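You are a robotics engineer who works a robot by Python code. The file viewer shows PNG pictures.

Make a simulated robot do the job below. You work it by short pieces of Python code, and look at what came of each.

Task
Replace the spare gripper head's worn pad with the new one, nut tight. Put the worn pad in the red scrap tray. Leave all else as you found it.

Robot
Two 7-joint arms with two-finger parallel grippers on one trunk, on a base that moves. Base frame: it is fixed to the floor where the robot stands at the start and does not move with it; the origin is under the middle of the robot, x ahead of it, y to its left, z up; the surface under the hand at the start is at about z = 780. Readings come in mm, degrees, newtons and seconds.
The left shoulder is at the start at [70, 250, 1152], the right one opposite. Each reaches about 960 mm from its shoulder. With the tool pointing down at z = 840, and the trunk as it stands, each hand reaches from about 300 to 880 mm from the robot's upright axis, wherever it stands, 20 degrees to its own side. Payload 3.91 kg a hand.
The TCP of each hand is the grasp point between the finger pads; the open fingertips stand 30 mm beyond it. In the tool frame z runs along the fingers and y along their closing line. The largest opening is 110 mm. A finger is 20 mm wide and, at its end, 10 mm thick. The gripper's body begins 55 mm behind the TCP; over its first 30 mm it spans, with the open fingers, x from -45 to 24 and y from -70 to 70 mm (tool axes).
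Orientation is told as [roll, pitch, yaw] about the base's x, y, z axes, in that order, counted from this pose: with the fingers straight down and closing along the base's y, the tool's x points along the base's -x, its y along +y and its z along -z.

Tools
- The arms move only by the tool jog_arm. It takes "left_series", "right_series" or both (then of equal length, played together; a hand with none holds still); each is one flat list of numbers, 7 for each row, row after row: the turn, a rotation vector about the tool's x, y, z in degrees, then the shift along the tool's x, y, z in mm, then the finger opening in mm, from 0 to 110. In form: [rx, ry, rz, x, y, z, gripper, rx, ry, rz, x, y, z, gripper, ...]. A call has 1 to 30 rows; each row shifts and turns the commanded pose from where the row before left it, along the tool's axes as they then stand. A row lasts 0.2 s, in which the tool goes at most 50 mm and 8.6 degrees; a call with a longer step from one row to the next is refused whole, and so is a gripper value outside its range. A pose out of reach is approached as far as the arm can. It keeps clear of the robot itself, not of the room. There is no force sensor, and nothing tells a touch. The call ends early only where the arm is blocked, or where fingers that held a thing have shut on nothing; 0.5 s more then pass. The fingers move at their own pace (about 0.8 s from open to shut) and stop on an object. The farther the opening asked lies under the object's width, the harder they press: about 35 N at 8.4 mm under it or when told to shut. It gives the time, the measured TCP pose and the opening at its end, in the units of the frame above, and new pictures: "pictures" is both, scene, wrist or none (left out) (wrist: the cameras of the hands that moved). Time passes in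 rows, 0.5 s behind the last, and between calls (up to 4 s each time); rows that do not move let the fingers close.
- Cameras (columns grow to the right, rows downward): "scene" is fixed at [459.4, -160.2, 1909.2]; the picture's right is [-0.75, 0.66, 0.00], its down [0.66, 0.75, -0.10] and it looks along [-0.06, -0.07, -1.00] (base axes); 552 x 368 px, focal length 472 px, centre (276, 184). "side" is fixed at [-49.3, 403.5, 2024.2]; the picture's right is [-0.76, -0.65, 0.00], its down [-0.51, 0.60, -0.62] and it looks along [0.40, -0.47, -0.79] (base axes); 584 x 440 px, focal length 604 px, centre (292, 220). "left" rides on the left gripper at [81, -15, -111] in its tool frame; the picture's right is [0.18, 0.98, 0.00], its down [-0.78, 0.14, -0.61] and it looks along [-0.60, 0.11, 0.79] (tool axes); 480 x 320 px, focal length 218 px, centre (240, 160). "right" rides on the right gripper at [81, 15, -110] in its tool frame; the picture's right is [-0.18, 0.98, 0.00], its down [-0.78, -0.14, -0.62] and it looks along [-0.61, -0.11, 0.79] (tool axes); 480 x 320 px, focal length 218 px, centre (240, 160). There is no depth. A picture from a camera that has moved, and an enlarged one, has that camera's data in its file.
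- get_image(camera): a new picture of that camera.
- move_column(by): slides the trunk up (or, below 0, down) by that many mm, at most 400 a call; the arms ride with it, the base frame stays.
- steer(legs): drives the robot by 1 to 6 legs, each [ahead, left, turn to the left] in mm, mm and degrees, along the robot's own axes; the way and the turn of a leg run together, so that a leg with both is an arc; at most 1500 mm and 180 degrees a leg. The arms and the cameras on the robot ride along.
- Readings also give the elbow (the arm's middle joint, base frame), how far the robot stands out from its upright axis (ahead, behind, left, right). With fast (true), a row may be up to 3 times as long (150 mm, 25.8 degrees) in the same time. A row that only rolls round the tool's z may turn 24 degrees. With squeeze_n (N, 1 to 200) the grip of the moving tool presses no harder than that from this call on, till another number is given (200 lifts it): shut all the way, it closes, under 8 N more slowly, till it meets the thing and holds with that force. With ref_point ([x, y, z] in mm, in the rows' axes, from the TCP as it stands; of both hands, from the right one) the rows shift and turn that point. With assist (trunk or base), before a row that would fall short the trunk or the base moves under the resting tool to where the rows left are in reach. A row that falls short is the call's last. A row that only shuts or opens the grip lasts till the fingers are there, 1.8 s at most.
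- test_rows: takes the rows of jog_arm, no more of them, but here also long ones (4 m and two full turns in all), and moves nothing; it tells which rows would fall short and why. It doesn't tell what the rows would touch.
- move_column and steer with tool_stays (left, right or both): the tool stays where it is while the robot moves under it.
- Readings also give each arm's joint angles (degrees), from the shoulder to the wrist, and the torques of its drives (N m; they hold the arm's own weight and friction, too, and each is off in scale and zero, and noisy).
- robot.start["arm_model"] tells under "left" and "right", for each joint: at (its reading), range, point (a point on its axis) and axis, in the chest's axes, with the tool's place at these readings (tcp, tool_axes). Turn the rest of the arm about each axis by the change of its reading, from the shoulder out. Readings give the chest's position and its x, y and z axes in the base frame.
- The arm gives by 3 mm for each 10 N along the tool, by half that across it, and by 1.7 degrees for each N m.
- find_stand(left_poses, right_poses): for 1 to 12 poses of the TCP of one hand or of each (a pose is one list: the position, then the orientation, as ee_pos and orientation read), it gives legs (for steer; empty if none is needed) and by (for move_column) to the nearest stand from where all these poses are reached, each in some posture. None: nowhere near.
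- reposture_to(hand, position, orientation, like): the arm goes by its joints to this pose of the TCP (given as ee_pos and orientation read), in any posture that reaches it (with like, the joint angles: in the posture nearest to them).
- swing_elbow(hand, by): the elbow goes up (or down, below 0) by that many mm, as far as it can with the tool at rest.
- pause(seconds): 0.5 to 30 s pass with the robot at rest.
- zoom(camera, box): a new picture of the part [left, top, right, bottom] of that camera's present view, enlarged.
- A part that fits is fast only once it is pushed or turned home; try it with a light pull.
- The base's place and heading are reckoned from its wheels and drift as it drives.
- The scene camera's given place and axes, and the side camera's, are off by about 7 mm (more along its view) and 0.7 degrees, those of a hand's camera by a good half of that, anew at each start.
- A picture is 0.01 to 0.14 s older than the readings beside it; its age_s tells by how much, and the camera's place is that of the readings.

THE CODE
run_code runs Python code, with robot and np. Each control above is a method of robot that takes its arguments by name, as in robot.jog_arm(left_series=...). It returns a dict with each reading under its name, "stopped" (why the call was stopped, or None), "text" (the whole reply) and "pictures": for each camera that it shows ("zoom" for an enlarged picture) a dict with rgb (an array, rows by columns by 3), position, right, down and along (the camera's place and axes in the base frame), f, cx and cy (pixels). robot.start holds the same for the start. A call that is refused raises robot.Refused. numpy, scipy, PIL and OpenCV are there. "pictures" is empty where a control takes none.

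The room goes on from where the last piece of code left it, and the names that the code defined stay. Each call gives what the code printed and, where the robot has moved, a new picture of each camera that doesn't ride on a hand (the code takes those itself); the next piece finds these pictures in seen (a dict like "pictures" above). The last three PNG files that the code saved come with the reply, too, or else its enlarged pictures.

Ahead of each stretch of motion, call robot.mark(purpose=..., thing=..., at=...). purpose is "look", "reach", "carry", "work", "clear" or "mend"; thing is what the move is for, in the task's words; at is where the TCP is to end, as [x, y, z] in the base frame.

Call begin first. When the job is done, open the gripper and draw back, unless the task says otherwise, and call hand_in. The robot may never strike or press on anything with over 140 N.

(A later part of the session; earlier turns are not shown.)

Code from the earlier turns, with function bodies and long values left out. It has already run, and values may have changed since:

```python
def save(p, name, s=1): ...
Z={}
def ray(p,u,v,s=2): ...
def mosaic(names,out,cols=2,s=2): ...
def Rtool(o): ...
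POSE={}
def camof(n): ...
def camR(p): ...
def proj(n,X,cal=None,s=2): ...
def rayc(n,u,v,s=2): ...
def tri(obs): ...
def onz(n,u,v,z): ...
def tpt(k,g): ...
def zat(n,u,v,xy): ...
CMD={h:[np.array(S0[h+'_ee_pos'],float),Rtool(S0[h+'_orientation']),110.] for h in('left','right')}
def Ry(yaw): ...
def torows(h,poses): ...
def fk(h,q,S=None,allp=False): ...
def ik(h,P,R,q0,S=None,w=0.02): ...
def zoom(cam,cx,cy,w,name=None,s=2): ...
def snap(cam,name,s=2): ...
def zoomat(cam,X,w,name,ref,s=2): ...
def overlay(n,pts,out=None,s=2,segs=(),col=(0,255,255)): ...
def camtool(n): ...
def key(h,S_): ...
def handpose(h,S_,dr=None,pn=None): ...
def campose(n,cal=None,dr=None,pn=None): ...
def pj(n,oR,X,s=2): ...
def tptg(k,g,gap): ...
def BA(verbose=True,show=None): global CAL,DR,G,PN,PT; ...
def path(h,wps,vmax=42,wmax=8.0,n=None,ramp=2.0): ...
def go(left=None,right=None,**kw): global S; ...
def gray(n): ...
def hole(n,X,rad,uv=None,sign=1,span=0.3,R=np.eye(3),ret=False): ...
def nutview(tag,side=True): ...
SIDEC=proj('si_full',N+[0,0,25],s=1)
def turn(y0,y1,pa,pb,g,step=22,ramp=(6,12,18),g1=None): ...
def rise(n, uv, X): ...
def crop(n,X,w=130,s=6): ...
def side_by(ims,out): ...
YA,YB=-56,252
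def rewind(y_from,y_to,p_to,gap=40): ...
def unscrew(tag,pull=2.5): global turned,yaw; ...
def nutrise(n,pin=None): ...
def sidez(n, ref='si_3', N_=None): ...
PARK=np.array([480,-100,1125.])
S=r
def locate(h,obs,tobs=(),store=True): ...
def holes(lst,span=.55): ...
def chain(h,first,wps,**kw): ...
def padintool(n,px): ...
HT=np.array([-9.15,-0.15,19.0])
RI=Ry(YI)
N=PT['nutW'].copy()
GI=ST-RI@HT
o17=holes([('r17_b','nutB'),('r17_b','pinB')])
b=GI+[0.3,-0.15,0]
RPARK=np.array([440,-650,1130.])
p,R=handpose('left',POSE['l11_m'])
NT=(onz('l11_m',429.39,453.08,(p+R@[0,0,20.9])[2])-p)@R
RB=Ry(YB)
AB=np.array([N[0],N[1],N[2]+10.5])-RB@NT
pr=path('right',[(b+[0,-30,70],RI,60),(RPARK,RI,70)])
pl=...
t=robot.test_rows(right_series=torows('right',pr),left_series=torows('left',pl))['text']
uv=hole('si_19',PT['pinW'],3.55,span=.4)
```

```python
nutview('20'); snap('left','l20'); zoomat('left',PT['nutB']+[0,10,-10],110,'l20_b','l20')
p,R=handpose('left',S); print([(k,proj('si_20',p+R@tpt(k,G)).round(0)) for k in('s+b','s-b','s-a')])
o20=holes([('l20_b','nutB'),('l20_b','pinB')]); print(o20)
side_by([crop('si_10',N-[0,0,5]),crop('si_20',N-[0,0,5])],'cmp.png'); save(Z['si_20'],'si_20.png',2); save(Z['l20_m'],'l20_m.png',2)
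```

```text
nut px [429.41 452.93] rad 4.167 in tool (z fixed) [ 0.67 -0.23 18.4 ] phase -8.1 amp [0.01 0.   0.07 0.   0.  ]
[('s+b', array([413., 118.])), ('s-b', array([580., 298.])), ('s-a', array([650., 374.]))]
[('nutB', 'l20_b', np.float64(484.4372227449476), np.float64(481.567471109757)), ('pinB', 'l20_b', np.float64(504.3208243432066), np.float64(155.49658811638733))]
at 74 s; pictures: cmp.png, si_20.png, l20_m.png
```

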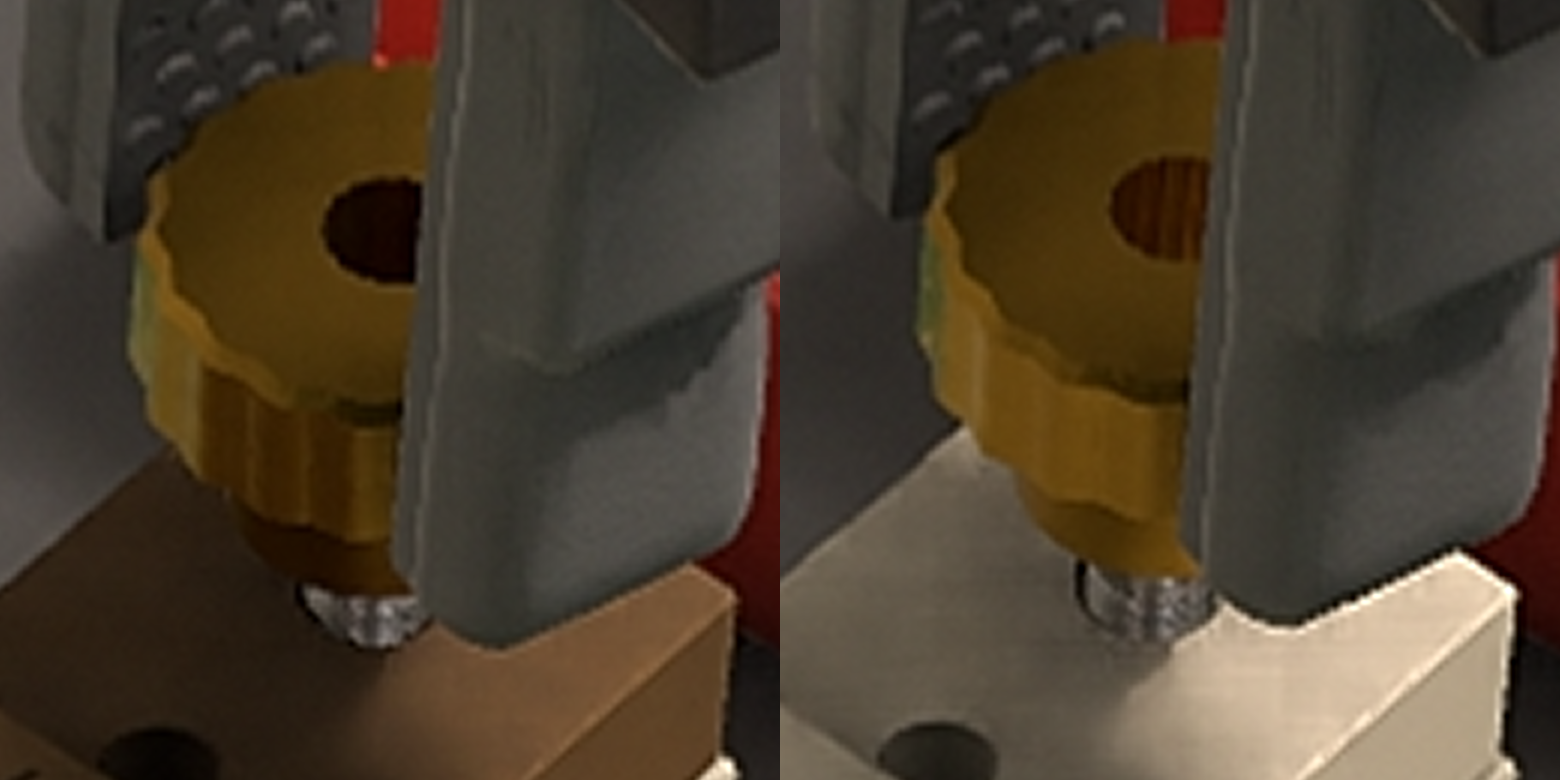

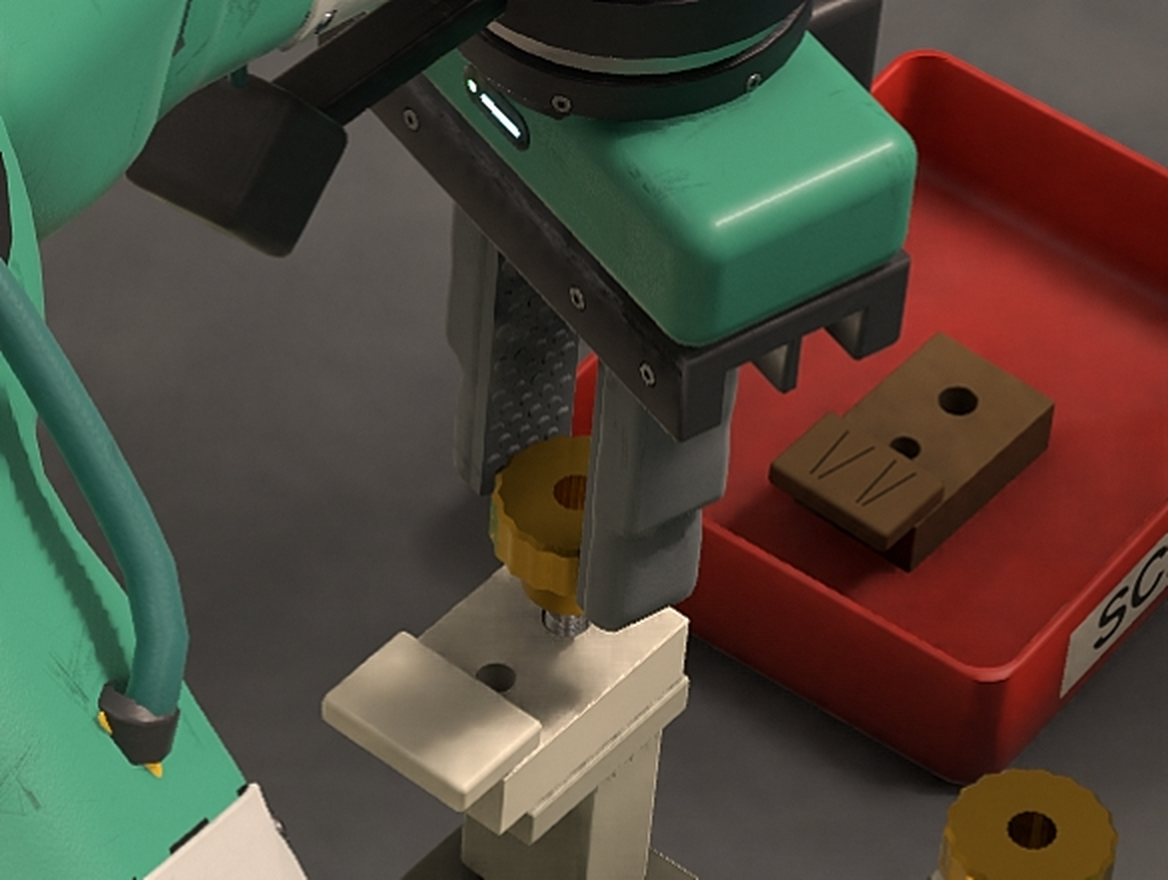

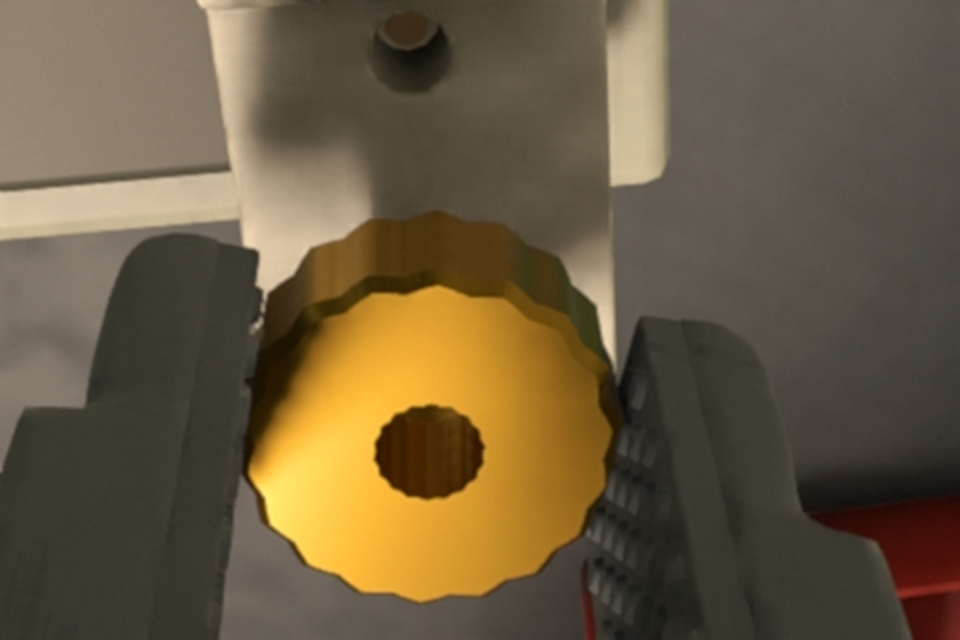

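```python
p,R=locate('left',o20+[('pinT','l20_m',407,31)],[('s+b','si_20',411,118),('s-b','si_20',577,297),('s-a','si_20',647,373)])
nb=p+R@(NT+[0,0,23.3]); print('nut bottom - stud',nb-PT['studT'],(nb-N)[:2])
assert np.linalg.norm((nb-N)[:2])<1.2
CMD['left'][0]=p
def hp(y,dz,nt): return np.array([N[0],N[1]-0.05,N[2]+dz])-Ry(y)@nt
def turn2(y0,y1,dz0,dz1,nt,g=0,step=23.5,ramp=(8,16),dn=(16,8)):
    tot=abs(y1-y0); ramp=list(ramp); dn=list(dn)
    k=max(0,int(np.ceil((tot-sum(ramp)-sum(dn))/step))); st=np.array(ramp+[step]*k+dn,float); f=np.cumsum(st)/st.sum()
    return [(hp(y0+(y1-y0)*x,dz0+(dz1-dz0)*x,nt),Ry(y0+(y1-y0)*x),g) for x in f]
r=go(left=[(hp(YB,dz,NT),RB,0) for dz in(8.5,6.5,4.8,3.4,2.6)])
nutview('21'); print(sidez('si_21'))
```

```text
located left [ 442.52 -345.14 1075.22] [  -0.29    0.26 -107.9 ] res [ 0.3  0.8  0.1  1.8  0.4  1.4 -0.6  0.2  1.8  0.6 -1.2 -2.2 -1.3  0.6  0.   0.6  0.8  0.4] sd [0.07 0.15 0.21 0.07 0.07 0.07]
nut bottom - stud [0.16 0.71 4.51] [0.14 0.51]
left t 75.4 world [ 443.55 -345.71 1068.8 ] err [ 1.32 -0.26  1.76] ori [0.0, 0.1, -108.2] gap 29.1 
   q [132.4, -4.7, -115.5, 96.9, -45.9, 63.5, 152.4] tq [15.75, 5.68, 4.01, -5.76, 0.03, 0.22, 0.19] chest [3.9, -217.3, 1151.9]
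nut px [428.31 451.57] rad 4.091 in tool (z fixed) [ 0.78 -0.34 18.4 ] phase -8.3 amp [0.01 0.   0.07 0.   0.  ]
(np.float64(5.0), np.float64(3.79))
at 75 s; pictures: scene, side, l21_m.png, si_21.png
```

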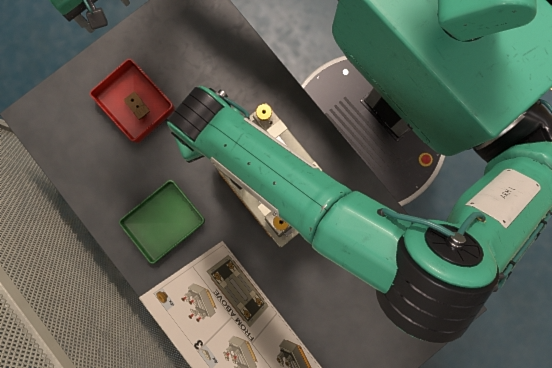

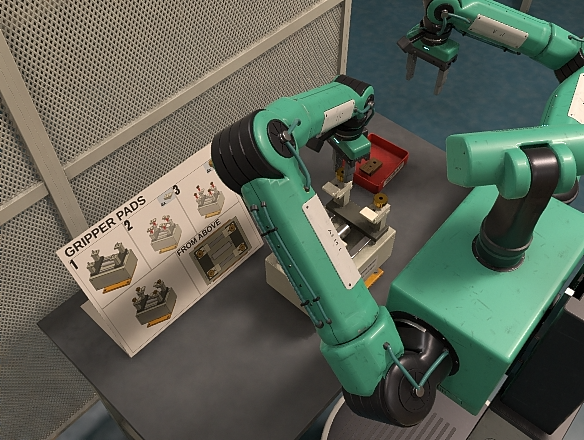

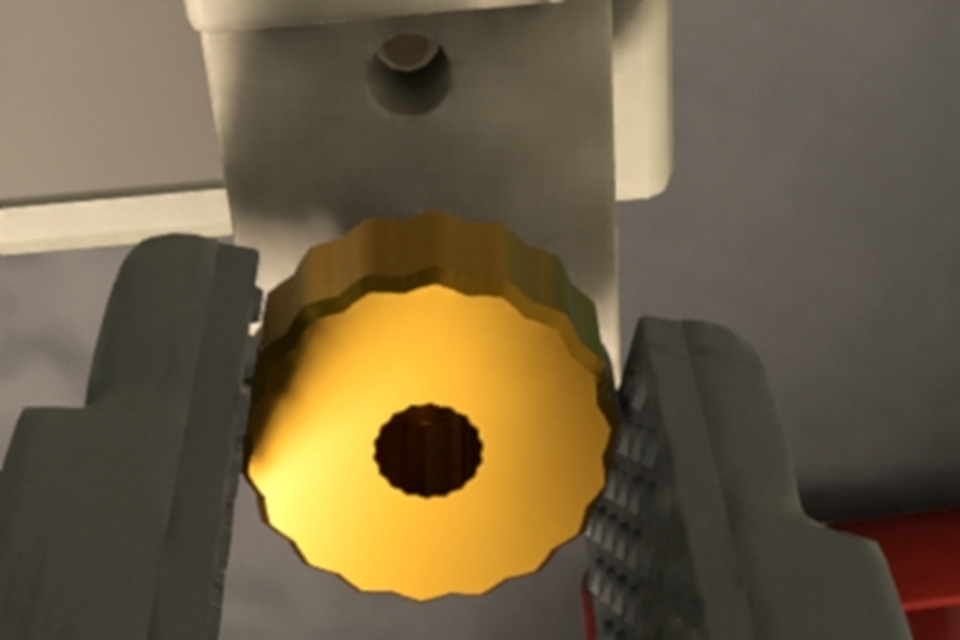

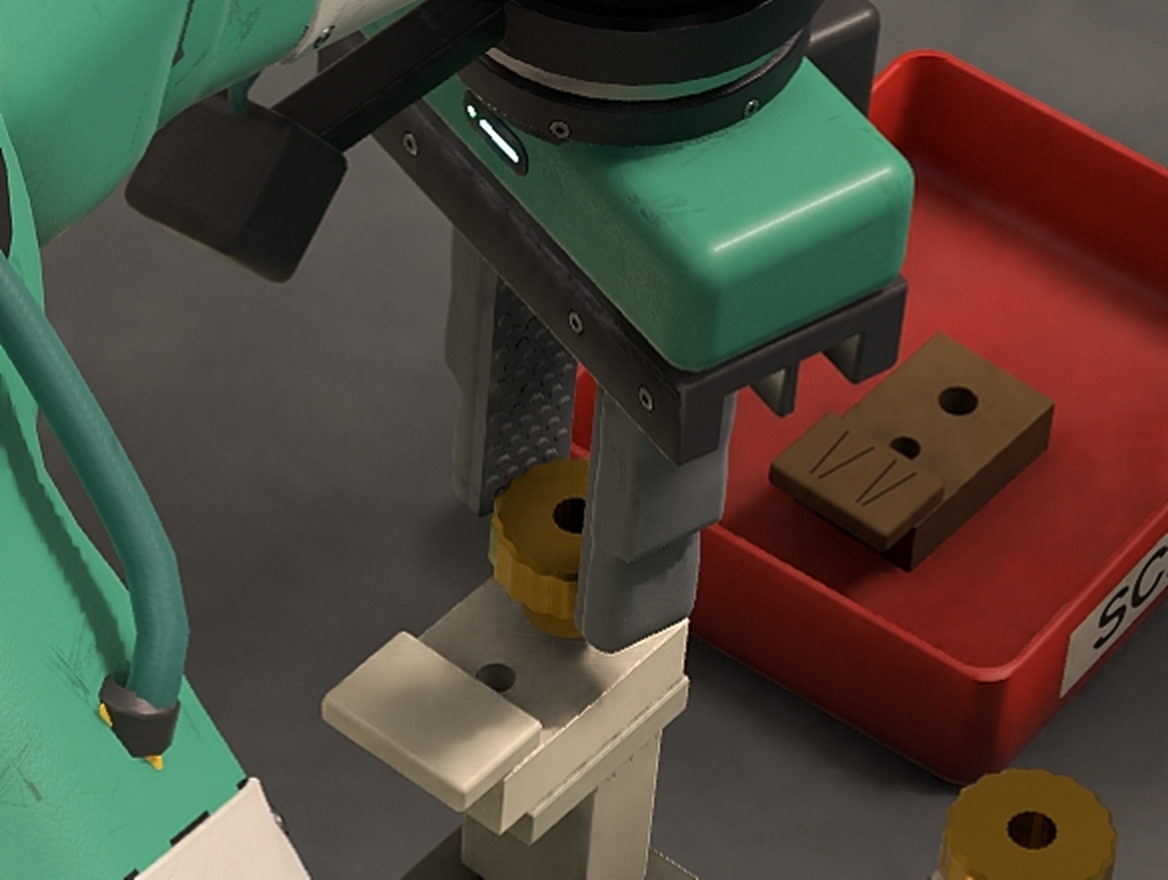

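```python
robot.mark(purpose='work',thing='nut',at=list(hp(YA,3.9,NT)))
ps=turn2(YB,YA,2.6,2.0,NT,step=21,ramp=(5,10,15))
print(len(ps),robot.test_rows(left_series=torows('left',ps))['text'])
r=go(left=ps); yaw=YA
nutview('22'); print(sidez('si_22'),hole('si_22',N+[0,0,3.9],4.25,ret=True),proj('si_22',N+[0,0,3.9]))
```

```text
18 every row is in reach
left t 79.4 world [ 441.86 -347.91 1068.9 ] err [ 0.33 -2.29  2.46] ori [0.0, 0.1, -56.3] gap 29.0 
   q [100.7, 0.9, -84.3, 97.0, -78.8, 94.4, -139.4] tq [19.13, -1.4, 8.72, -1.92, 0.6, -0.08, 0.22] chest [4.4, -216.5, 1151.4]
nut px [428.73 451.72] rad 4.136 in tool (z fixed) [ 0.77 -0.3  18.4 ] phase -8.4 amp [0.01 0.01 0.07 0.01 0.01]
(np.float64(3.95), np.float64(4.28)) (array([576.5 , 519.68]), np.float64(4.212178045409858), np.float64(0.03367910992863976)) [576.53 519.74]
at 79 s; pictures: scene, side, l22_m.png, si_22.png
```

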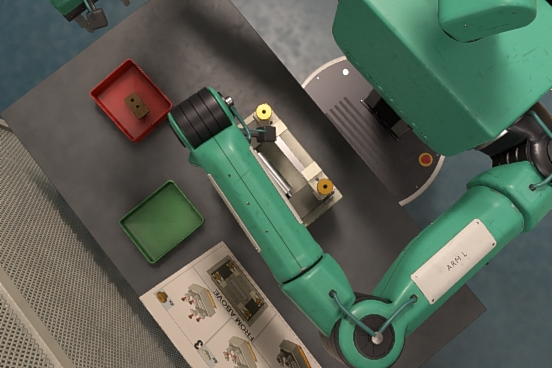

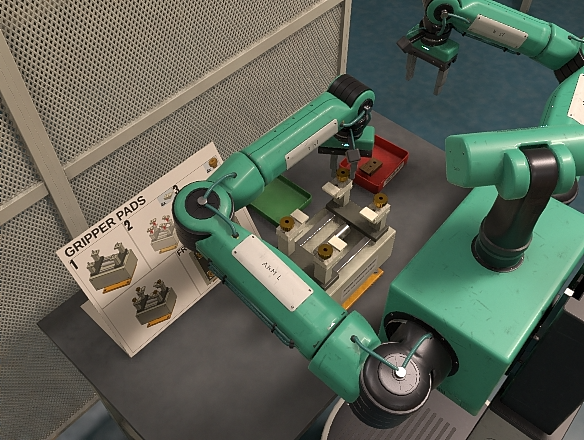

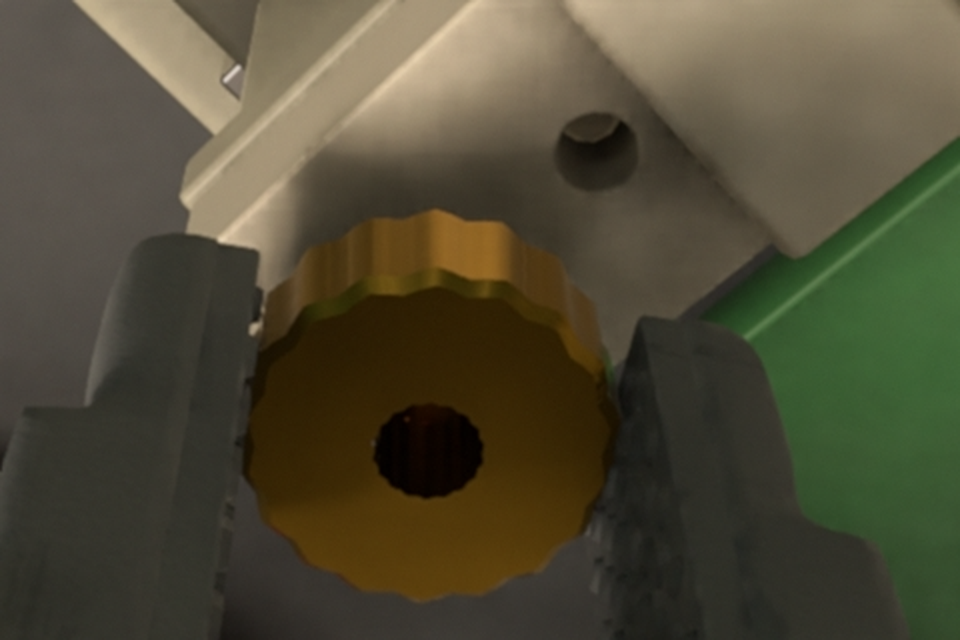

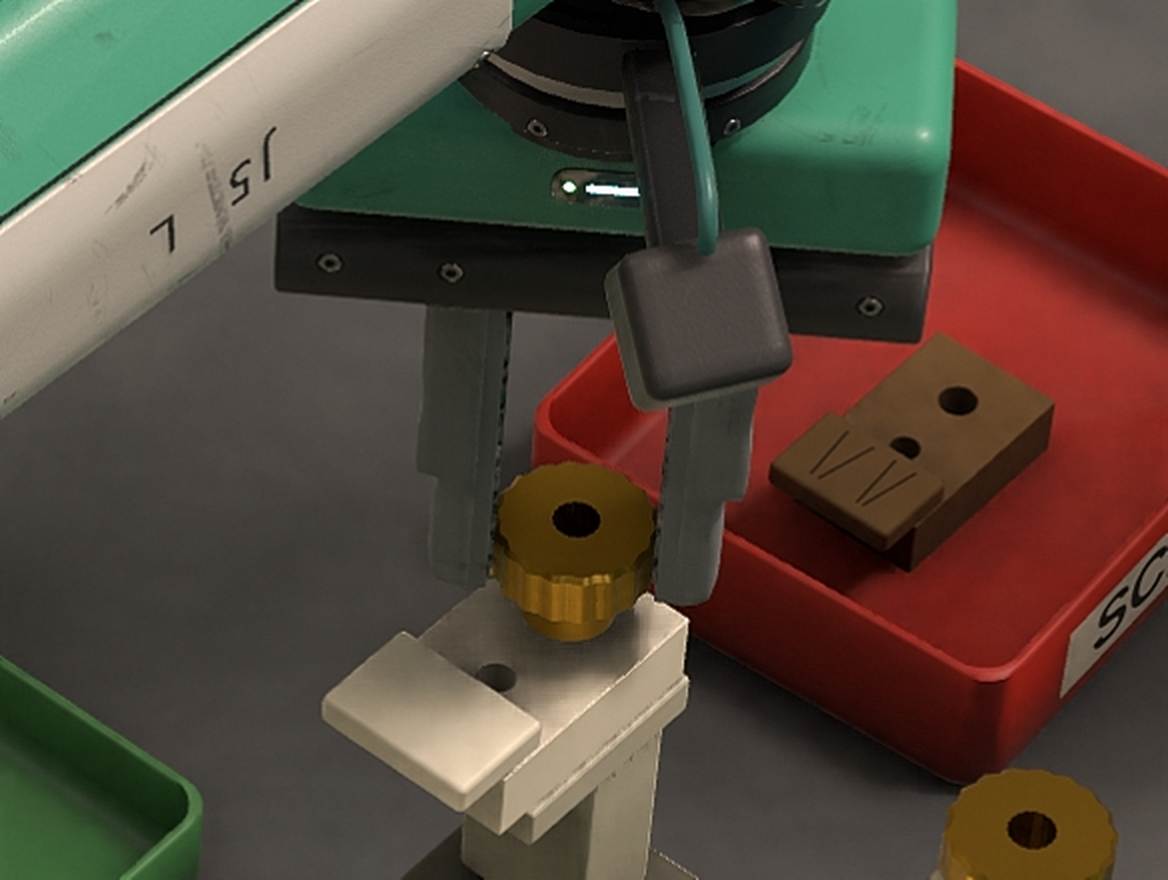

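```python
H=3.93; NT2=np.array([0,0,19.0])
def height(n,guess):
    uv=hole(n,N+[0,0,guess],4.25); o,d=rayc(n,*uv); t=((N[:2]-o[:2])@d[:2])/(d[:2]@d[:2]); X=o+t*d
    return X[2]-N[2]
H0=height('si_3',0); print(H0,height('si_22',3.9)-H0)
def screw(tag):
    global H,yaw
    robot.mark(purpose='work',thing='nut',at=list(hp(YA,H-1.07,NT2)))
    go(left=rewind(yaw,YB,hp(YB,H,NT2))); nutview(tag+'a',side=False)
    r=go(left=turn2(YB,YA,H,H-1.07-0.3,NT2)); yaw=YA
    nutview(tag); h=height('si_'+tag,H-1.07)-H0; print('HEIGHT',h,'drop',H-h)
    ok=abs(H-h-1.07)<.2 and not r['stopped']; H=h; return ok
for tag in('23','24','25'):
    if not screw(tag): break
```

```text
-0.01735334470708949 3.931810132240571
left t 83.7 world [ 441.96 -346.91 1067.3 ] err [-0.09 -0.65  0.83] ori [-0.4, -0.2, -108.3] gap 28.6 
   q [131.6, -4.5, -114.8, 96.9, -46.8, 63.9, 153.0] tq [17.58, 6.21, 5.92, -6.18, 0.1, 0.17, 0.17] chest [4.1, -216.9, 1152.1]
nut px [430.01 446.22] rad 4.102 in tool (z fixed) [ 1.27 -0.3  18.4 ] phase -0.0 amp [0.01 0.01 0.07 0.01 0.  ]
left t 87.3 world [ 442.05 -346.01 1066.2 ] err [0.01 0.25 1.1 ] ori [0.0, -0.1, -56.3] gap 28.5 
   q [100.1, 0.8, -84.0, 97.1, -79.5, 94.7, -139.1] tq [19.26, -0.86, 8.5, -1.66, 0.42, -0.01, 0.21] chest [4.4, -216.6, 1152.1]
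nut px [430.3  446.33] rad 4.165 in tool (z fixed) [ 1.27 -0.28 18.4 ] phase 1.5 amp [0.01 0.   0.07 0.01 0.  ]
HEIGHT 2.8574565400945175 drop 1.0725434599054826
left t 91.6 world [ 441.36 -348.21 1066.2 ] err [-0.69 -1.95  0.8 ] ori [-0.1, 0.0, -108.0] gap 28.6 
   q [130.7, -4.3, -114.1, 96.9, -48.1, 64.5, 154.1] tq [18.08, 5.61, 6.26, -5.85, 0.16, 0.1, 0.22] chest [4.2, -216.9, 1151.3]
nut px [431.01 452.39] rad 4.141 in tool (z fixed) [ 0.74 -0.12 18.4 ] phase 9.4 amp [0.01 0.   0.07 0.   0.  ]
left t 95.2 world [ 441.95 -346.01 1065.3 ] err [-0.09  0.25  1.27] ori [0.0, 0.0, -56.3] gap 28.3 
   q [99.7, 0.9, -83.8, 97.3, -79.7, 94.7, -139.1] tq [20.31, 0.28, 9.18, -1.69, 0.6, 0.71, 0.23] chest [3.2, -218.2, 1151.8]
nut px [430.46 452.76] rad 4.195 in tool (z fixed) [ 0.7  -0.15 18.4 ] phase 7.6 amp [0.   0.01 0.07 0.01 0.01]
HEIGHT 1.788666324333235 drop 1.0687902157612825
left t 99.5 world [ 441.55 -346.01 1065.  ] err [-0.49  0.25  0.67] ori [0.2, -0.3, -107.8] gap 29.3 
   q [130.0, -3.7, -113.3, 97.4, -49.5, 64.7, 155.3] tq [17.59, 5.53, 6.88, -5.07, 0.77, 0.44, 0.16] chest [2.5, -217.9, 1150.6]
nut px [431.15 455.1 ] rad 4.159 in tool (z fixed) [ 0.51 -0.06 18.4 ] phase -4.3 amp [0.01 0.01 0.07 0.   0.  ]
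left t 103.1 world [ 442.25 -346.21 1064.4 ] err [0.21 0.05 1.44] ori [0.1, -0.2, -55.7] gap 29.3 
   q [99.2, 0.9, -83.6, 97.4, -80.5, 95.0, -138.3] tq [19.6, -0.43, 8.07, -0.91, 0.58, 0.5, 0.22] chest [2.9, -217.2, 1151.5]
nut px [430.83 454.79] rad 4.213 in tool (z fixed) [ 0.53 -0.09 18.4 ] phase -5.0 amp [0.01 0.01 0.07 0.   0.01]
HEIGHT 0.7186081657882823 drop 1.0700581585449527
at 103 s; pictures: scene, side, l25a_m.png, l25_m.png, si_25.png
```

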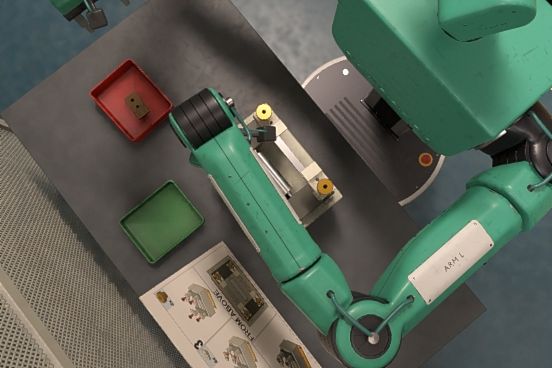

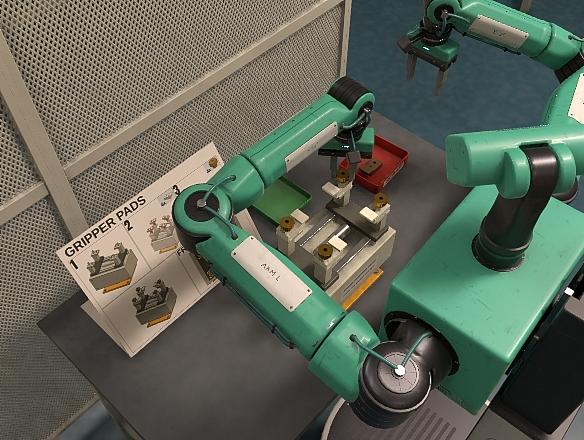

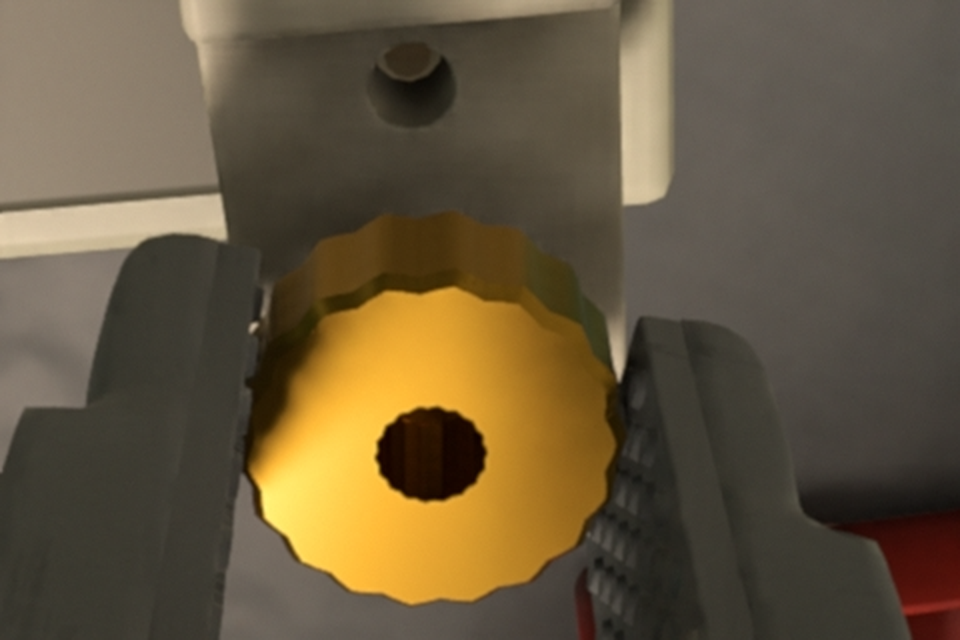

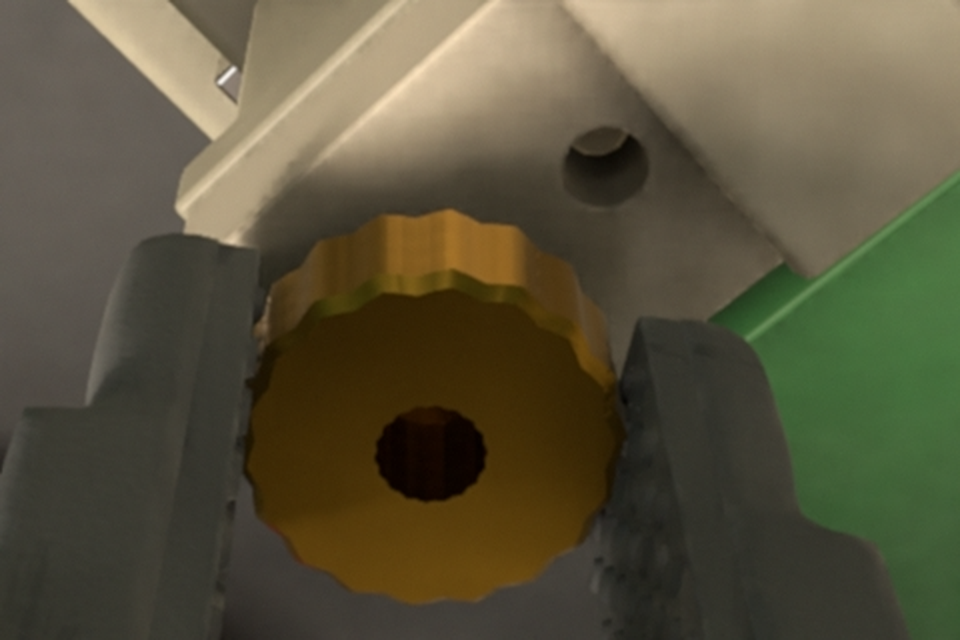

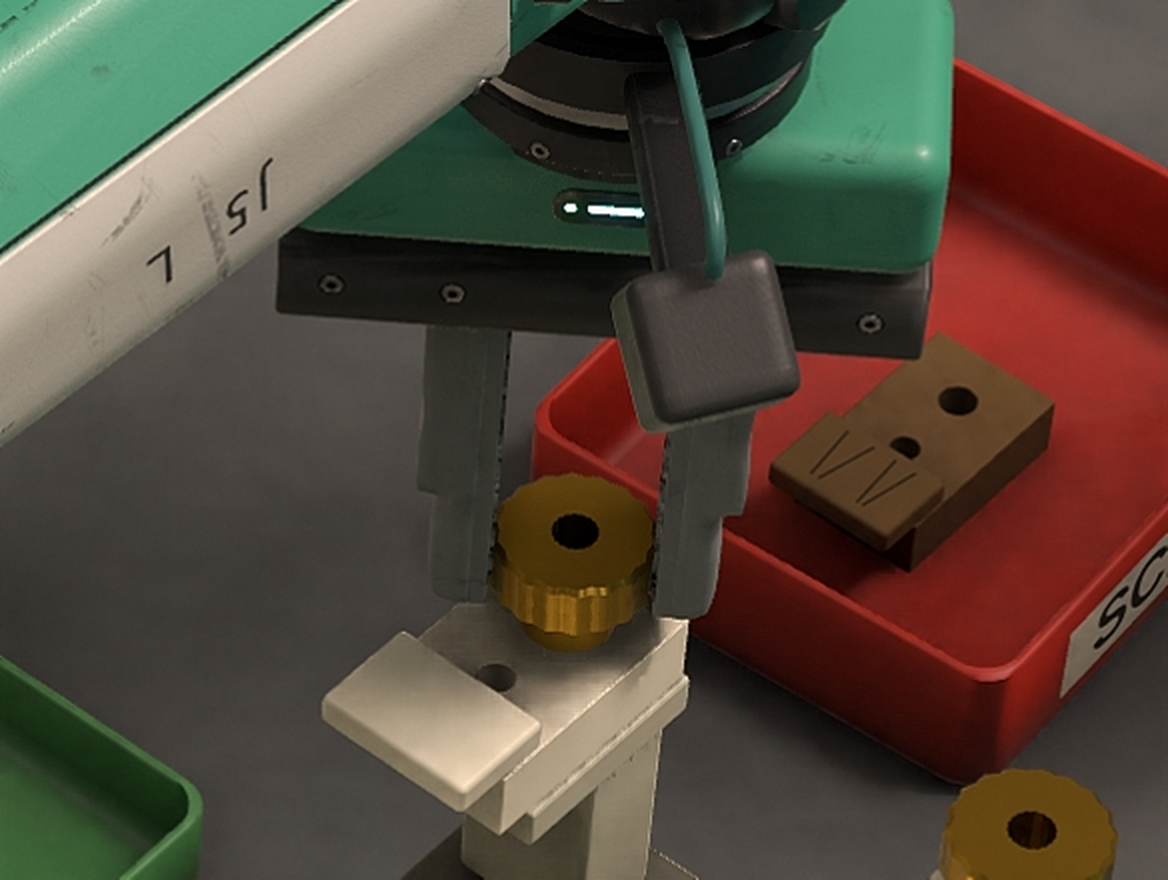

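```python
YS=205; NT3=np.array([0,0,18.0])
robot.mark(purpose='work',thing='nut',at=list(hp(0,0,NT3)))
go(left=rewind(yaw,YS,hp(YS,H,NT3))); nutview('26a',side=False)
yaw=YS-213
r=go(left=turn2(YS,yaw,H,-0.2,NT3,dn=(18,12,8,5,4,4)))
nutview('26'); print(sidez('si_26'))
```

```text
left t 107.1 world [ 441.15 -346.21 1061.5 ] err [-0.89  0.05 -0.76] ori [-0.2, -0.2, -154.8] gap 28.3 
   q [122.1, -1.2, -106.1, 97.2, -58.4, 71.7, 113.7] tq [18.71, 3.87, 7.7, -5.65, 0.19, 0.31, 0.19] chest [3.8, -217.6, 1151.9]
nut px [433.08 454.78] rad 4.215 in tool (z fixed) [ 0.56  0.08 18.4 ] phase -4.1 amp [0.01 0.   0.07 0.   0.01]
left t 110.3 world [ 442.65 -346.11 1061.6 ] err [0.61 0.15 0.26] ori [-0.1, -0.2, -7.9] gap 28.3 
   q [101.5, 1.1, -86.1, 97.3, -78.5, 92.3, -91.0] tq [19.35, -0.96, 9.02, -1.53, 0.81, 0.1, 0.1] chest [4.2, -217.2, 1152.2]
nut px [433.15 454.21] rad 4.208 in tool (z fixed) [ 0.61  0.08 18.4 ] phase -4.0 amp [0.01 0.01 0.07 0.   0.  ]
(np.float64(0.0), np.float64(2.38))
at 110 s; pictures: scene, side, l26a_m.png, l26_m.png, si_26.png
```

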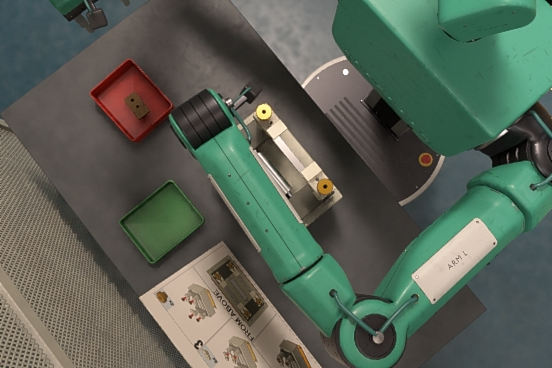

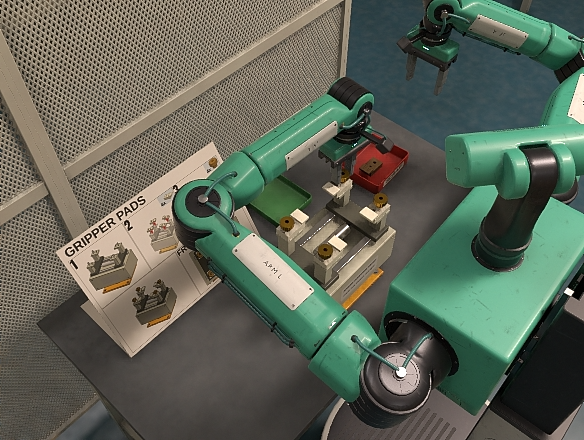

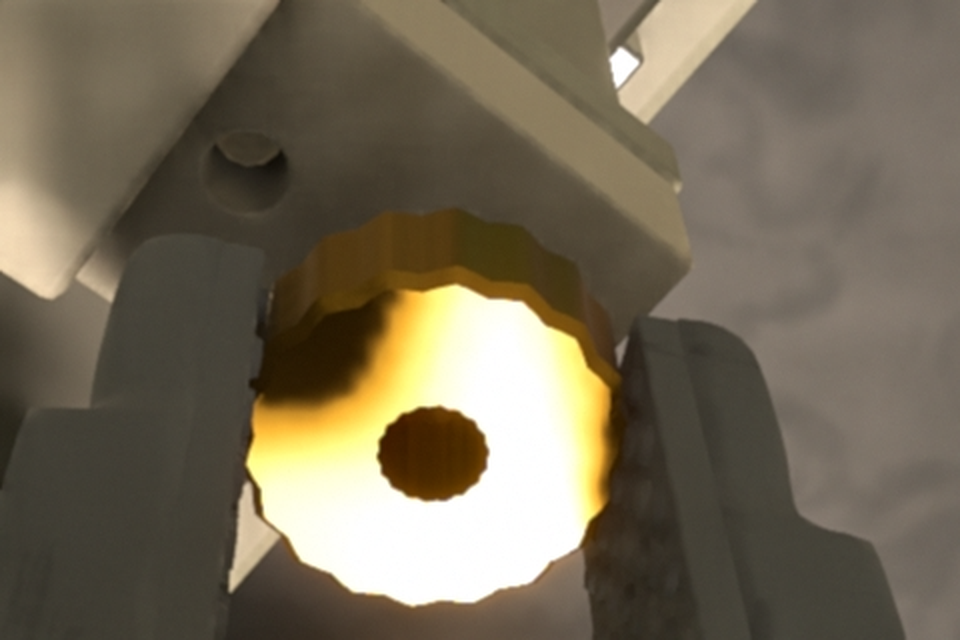

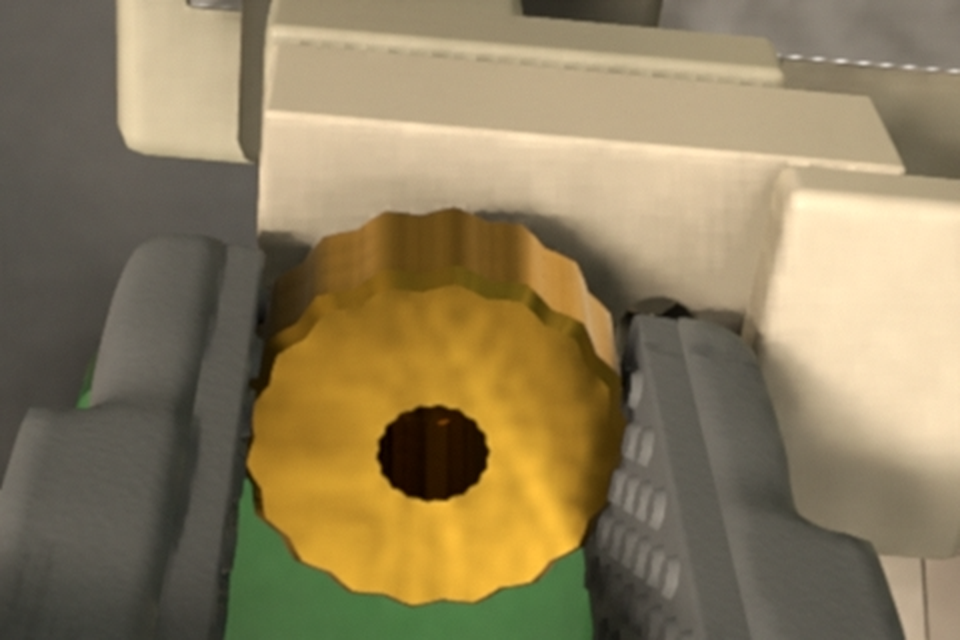

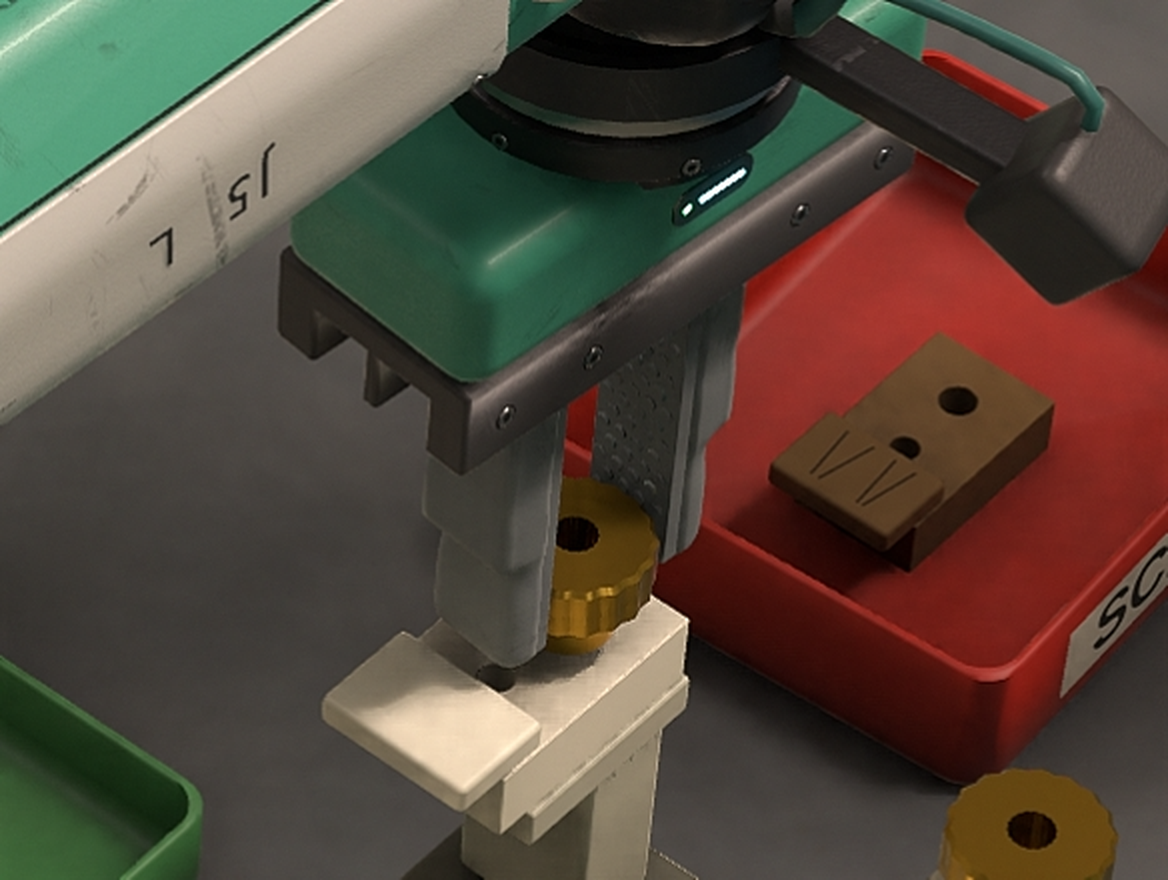

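```python
def tighten(tag,d=9):
    global yaw
    ps=[(hp(yaw-d*f,-0.2,NT3),Ry(yaw-d*f),0) for f in(1/3,2/3,1)]; yaw-=d
    r=go(left=ps); nutview(tag); return r
tighten('27',12)
```

```text
left t 111.3 world [ 442.55 -346.31 1061.6 ] err [ 0.51 -0.05  0.26] ori [-0.2, -0.2, -19.7] gap 28.3 
   q [100.7, 1.1, -85.4, 97.4, -79.2, 93.1, -102.7] tq [20.57, 0.72, 9.42, -1.79, 0.45, 0.54, -0.08] chest [4.0, -217.9, 1152.2]
nut px [432.89 455.  ] rad 4.202 in tool (z fixed) [ 0.54  0.07 18.4 ] phase -4.7 amp [0.   0.   0.07 0.01 0.01]
at 111 s; pictures: scene, side, l27_m.png, si_27.png
```

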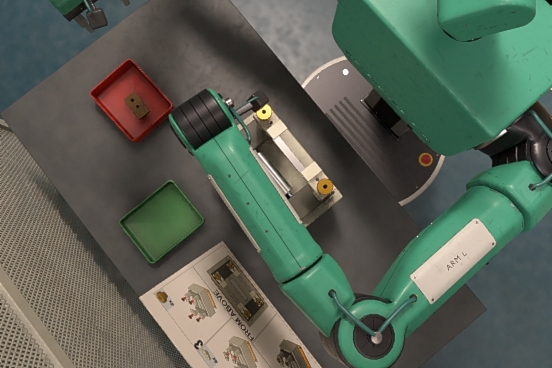

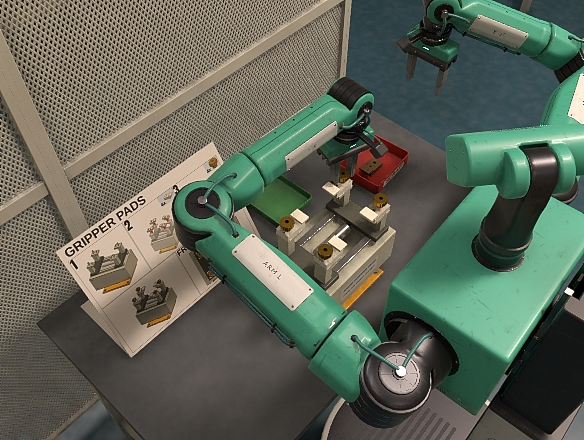

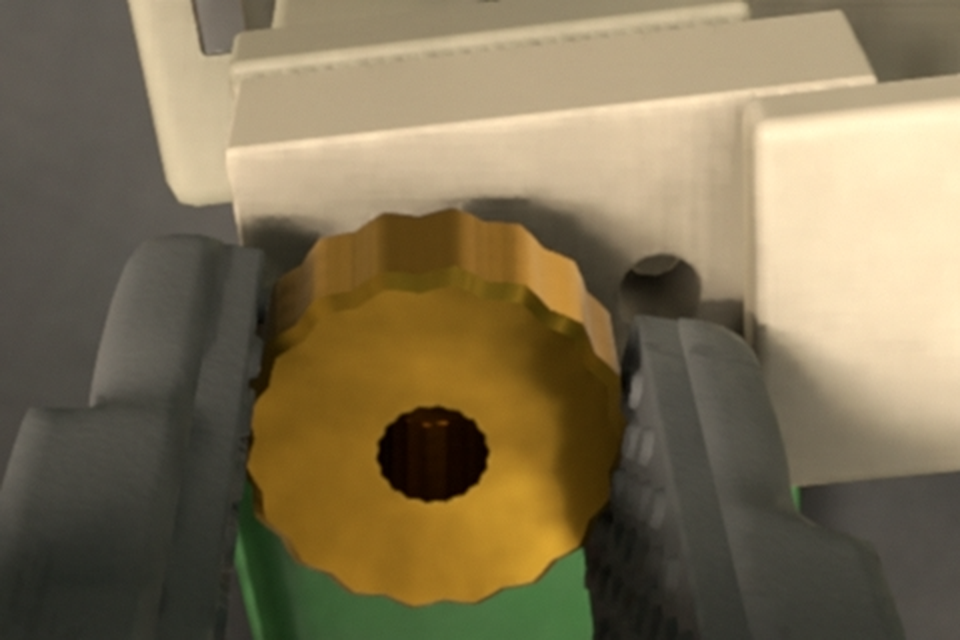

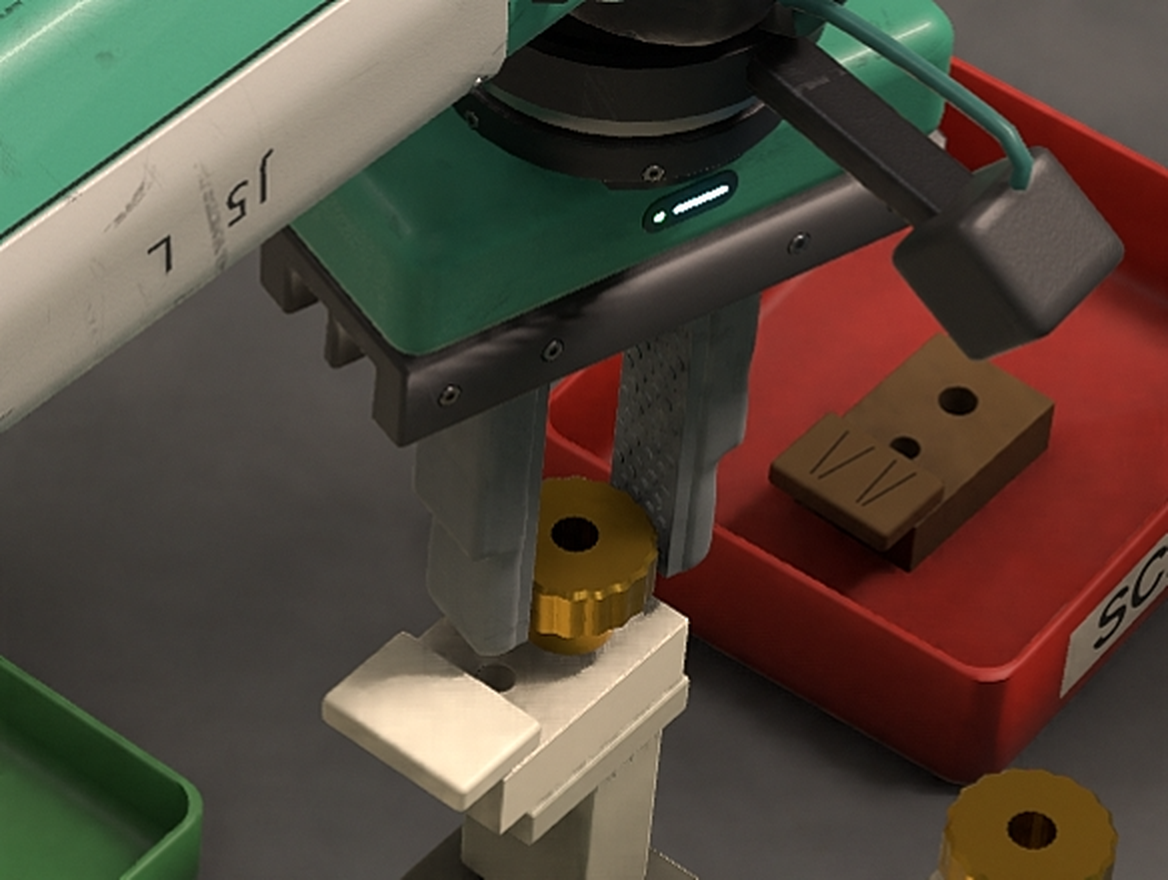

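```python
r=tighten('28',15); print(height('si_28',0)-H0)
```

```text
left t 112.8 world [ 442.15 -346.21 1061.4 ] err [0.11 0.05 0.06] ori [0.0, 0.0, -34.3] gap 28.8 
   q [99.9, 0.9, -84.5, 97.4, -79.6, 94.1, -117.1] tq [21.15, -0.74, 11.35, -1.57, 0.45, -0.48, -0.03] chest [4.1, -217.2, 1152.2]
nut px [428.92 471.41] rad 4.233 in tool (z fixed) [-0.98  0.05 18.4 ] phase 7.6 amp [0.   0.01 0.08 0.01 0.  ]
-0.010053296330625017
at 113 s; pictures: scene, side, l28_m.png, si_28.png
```

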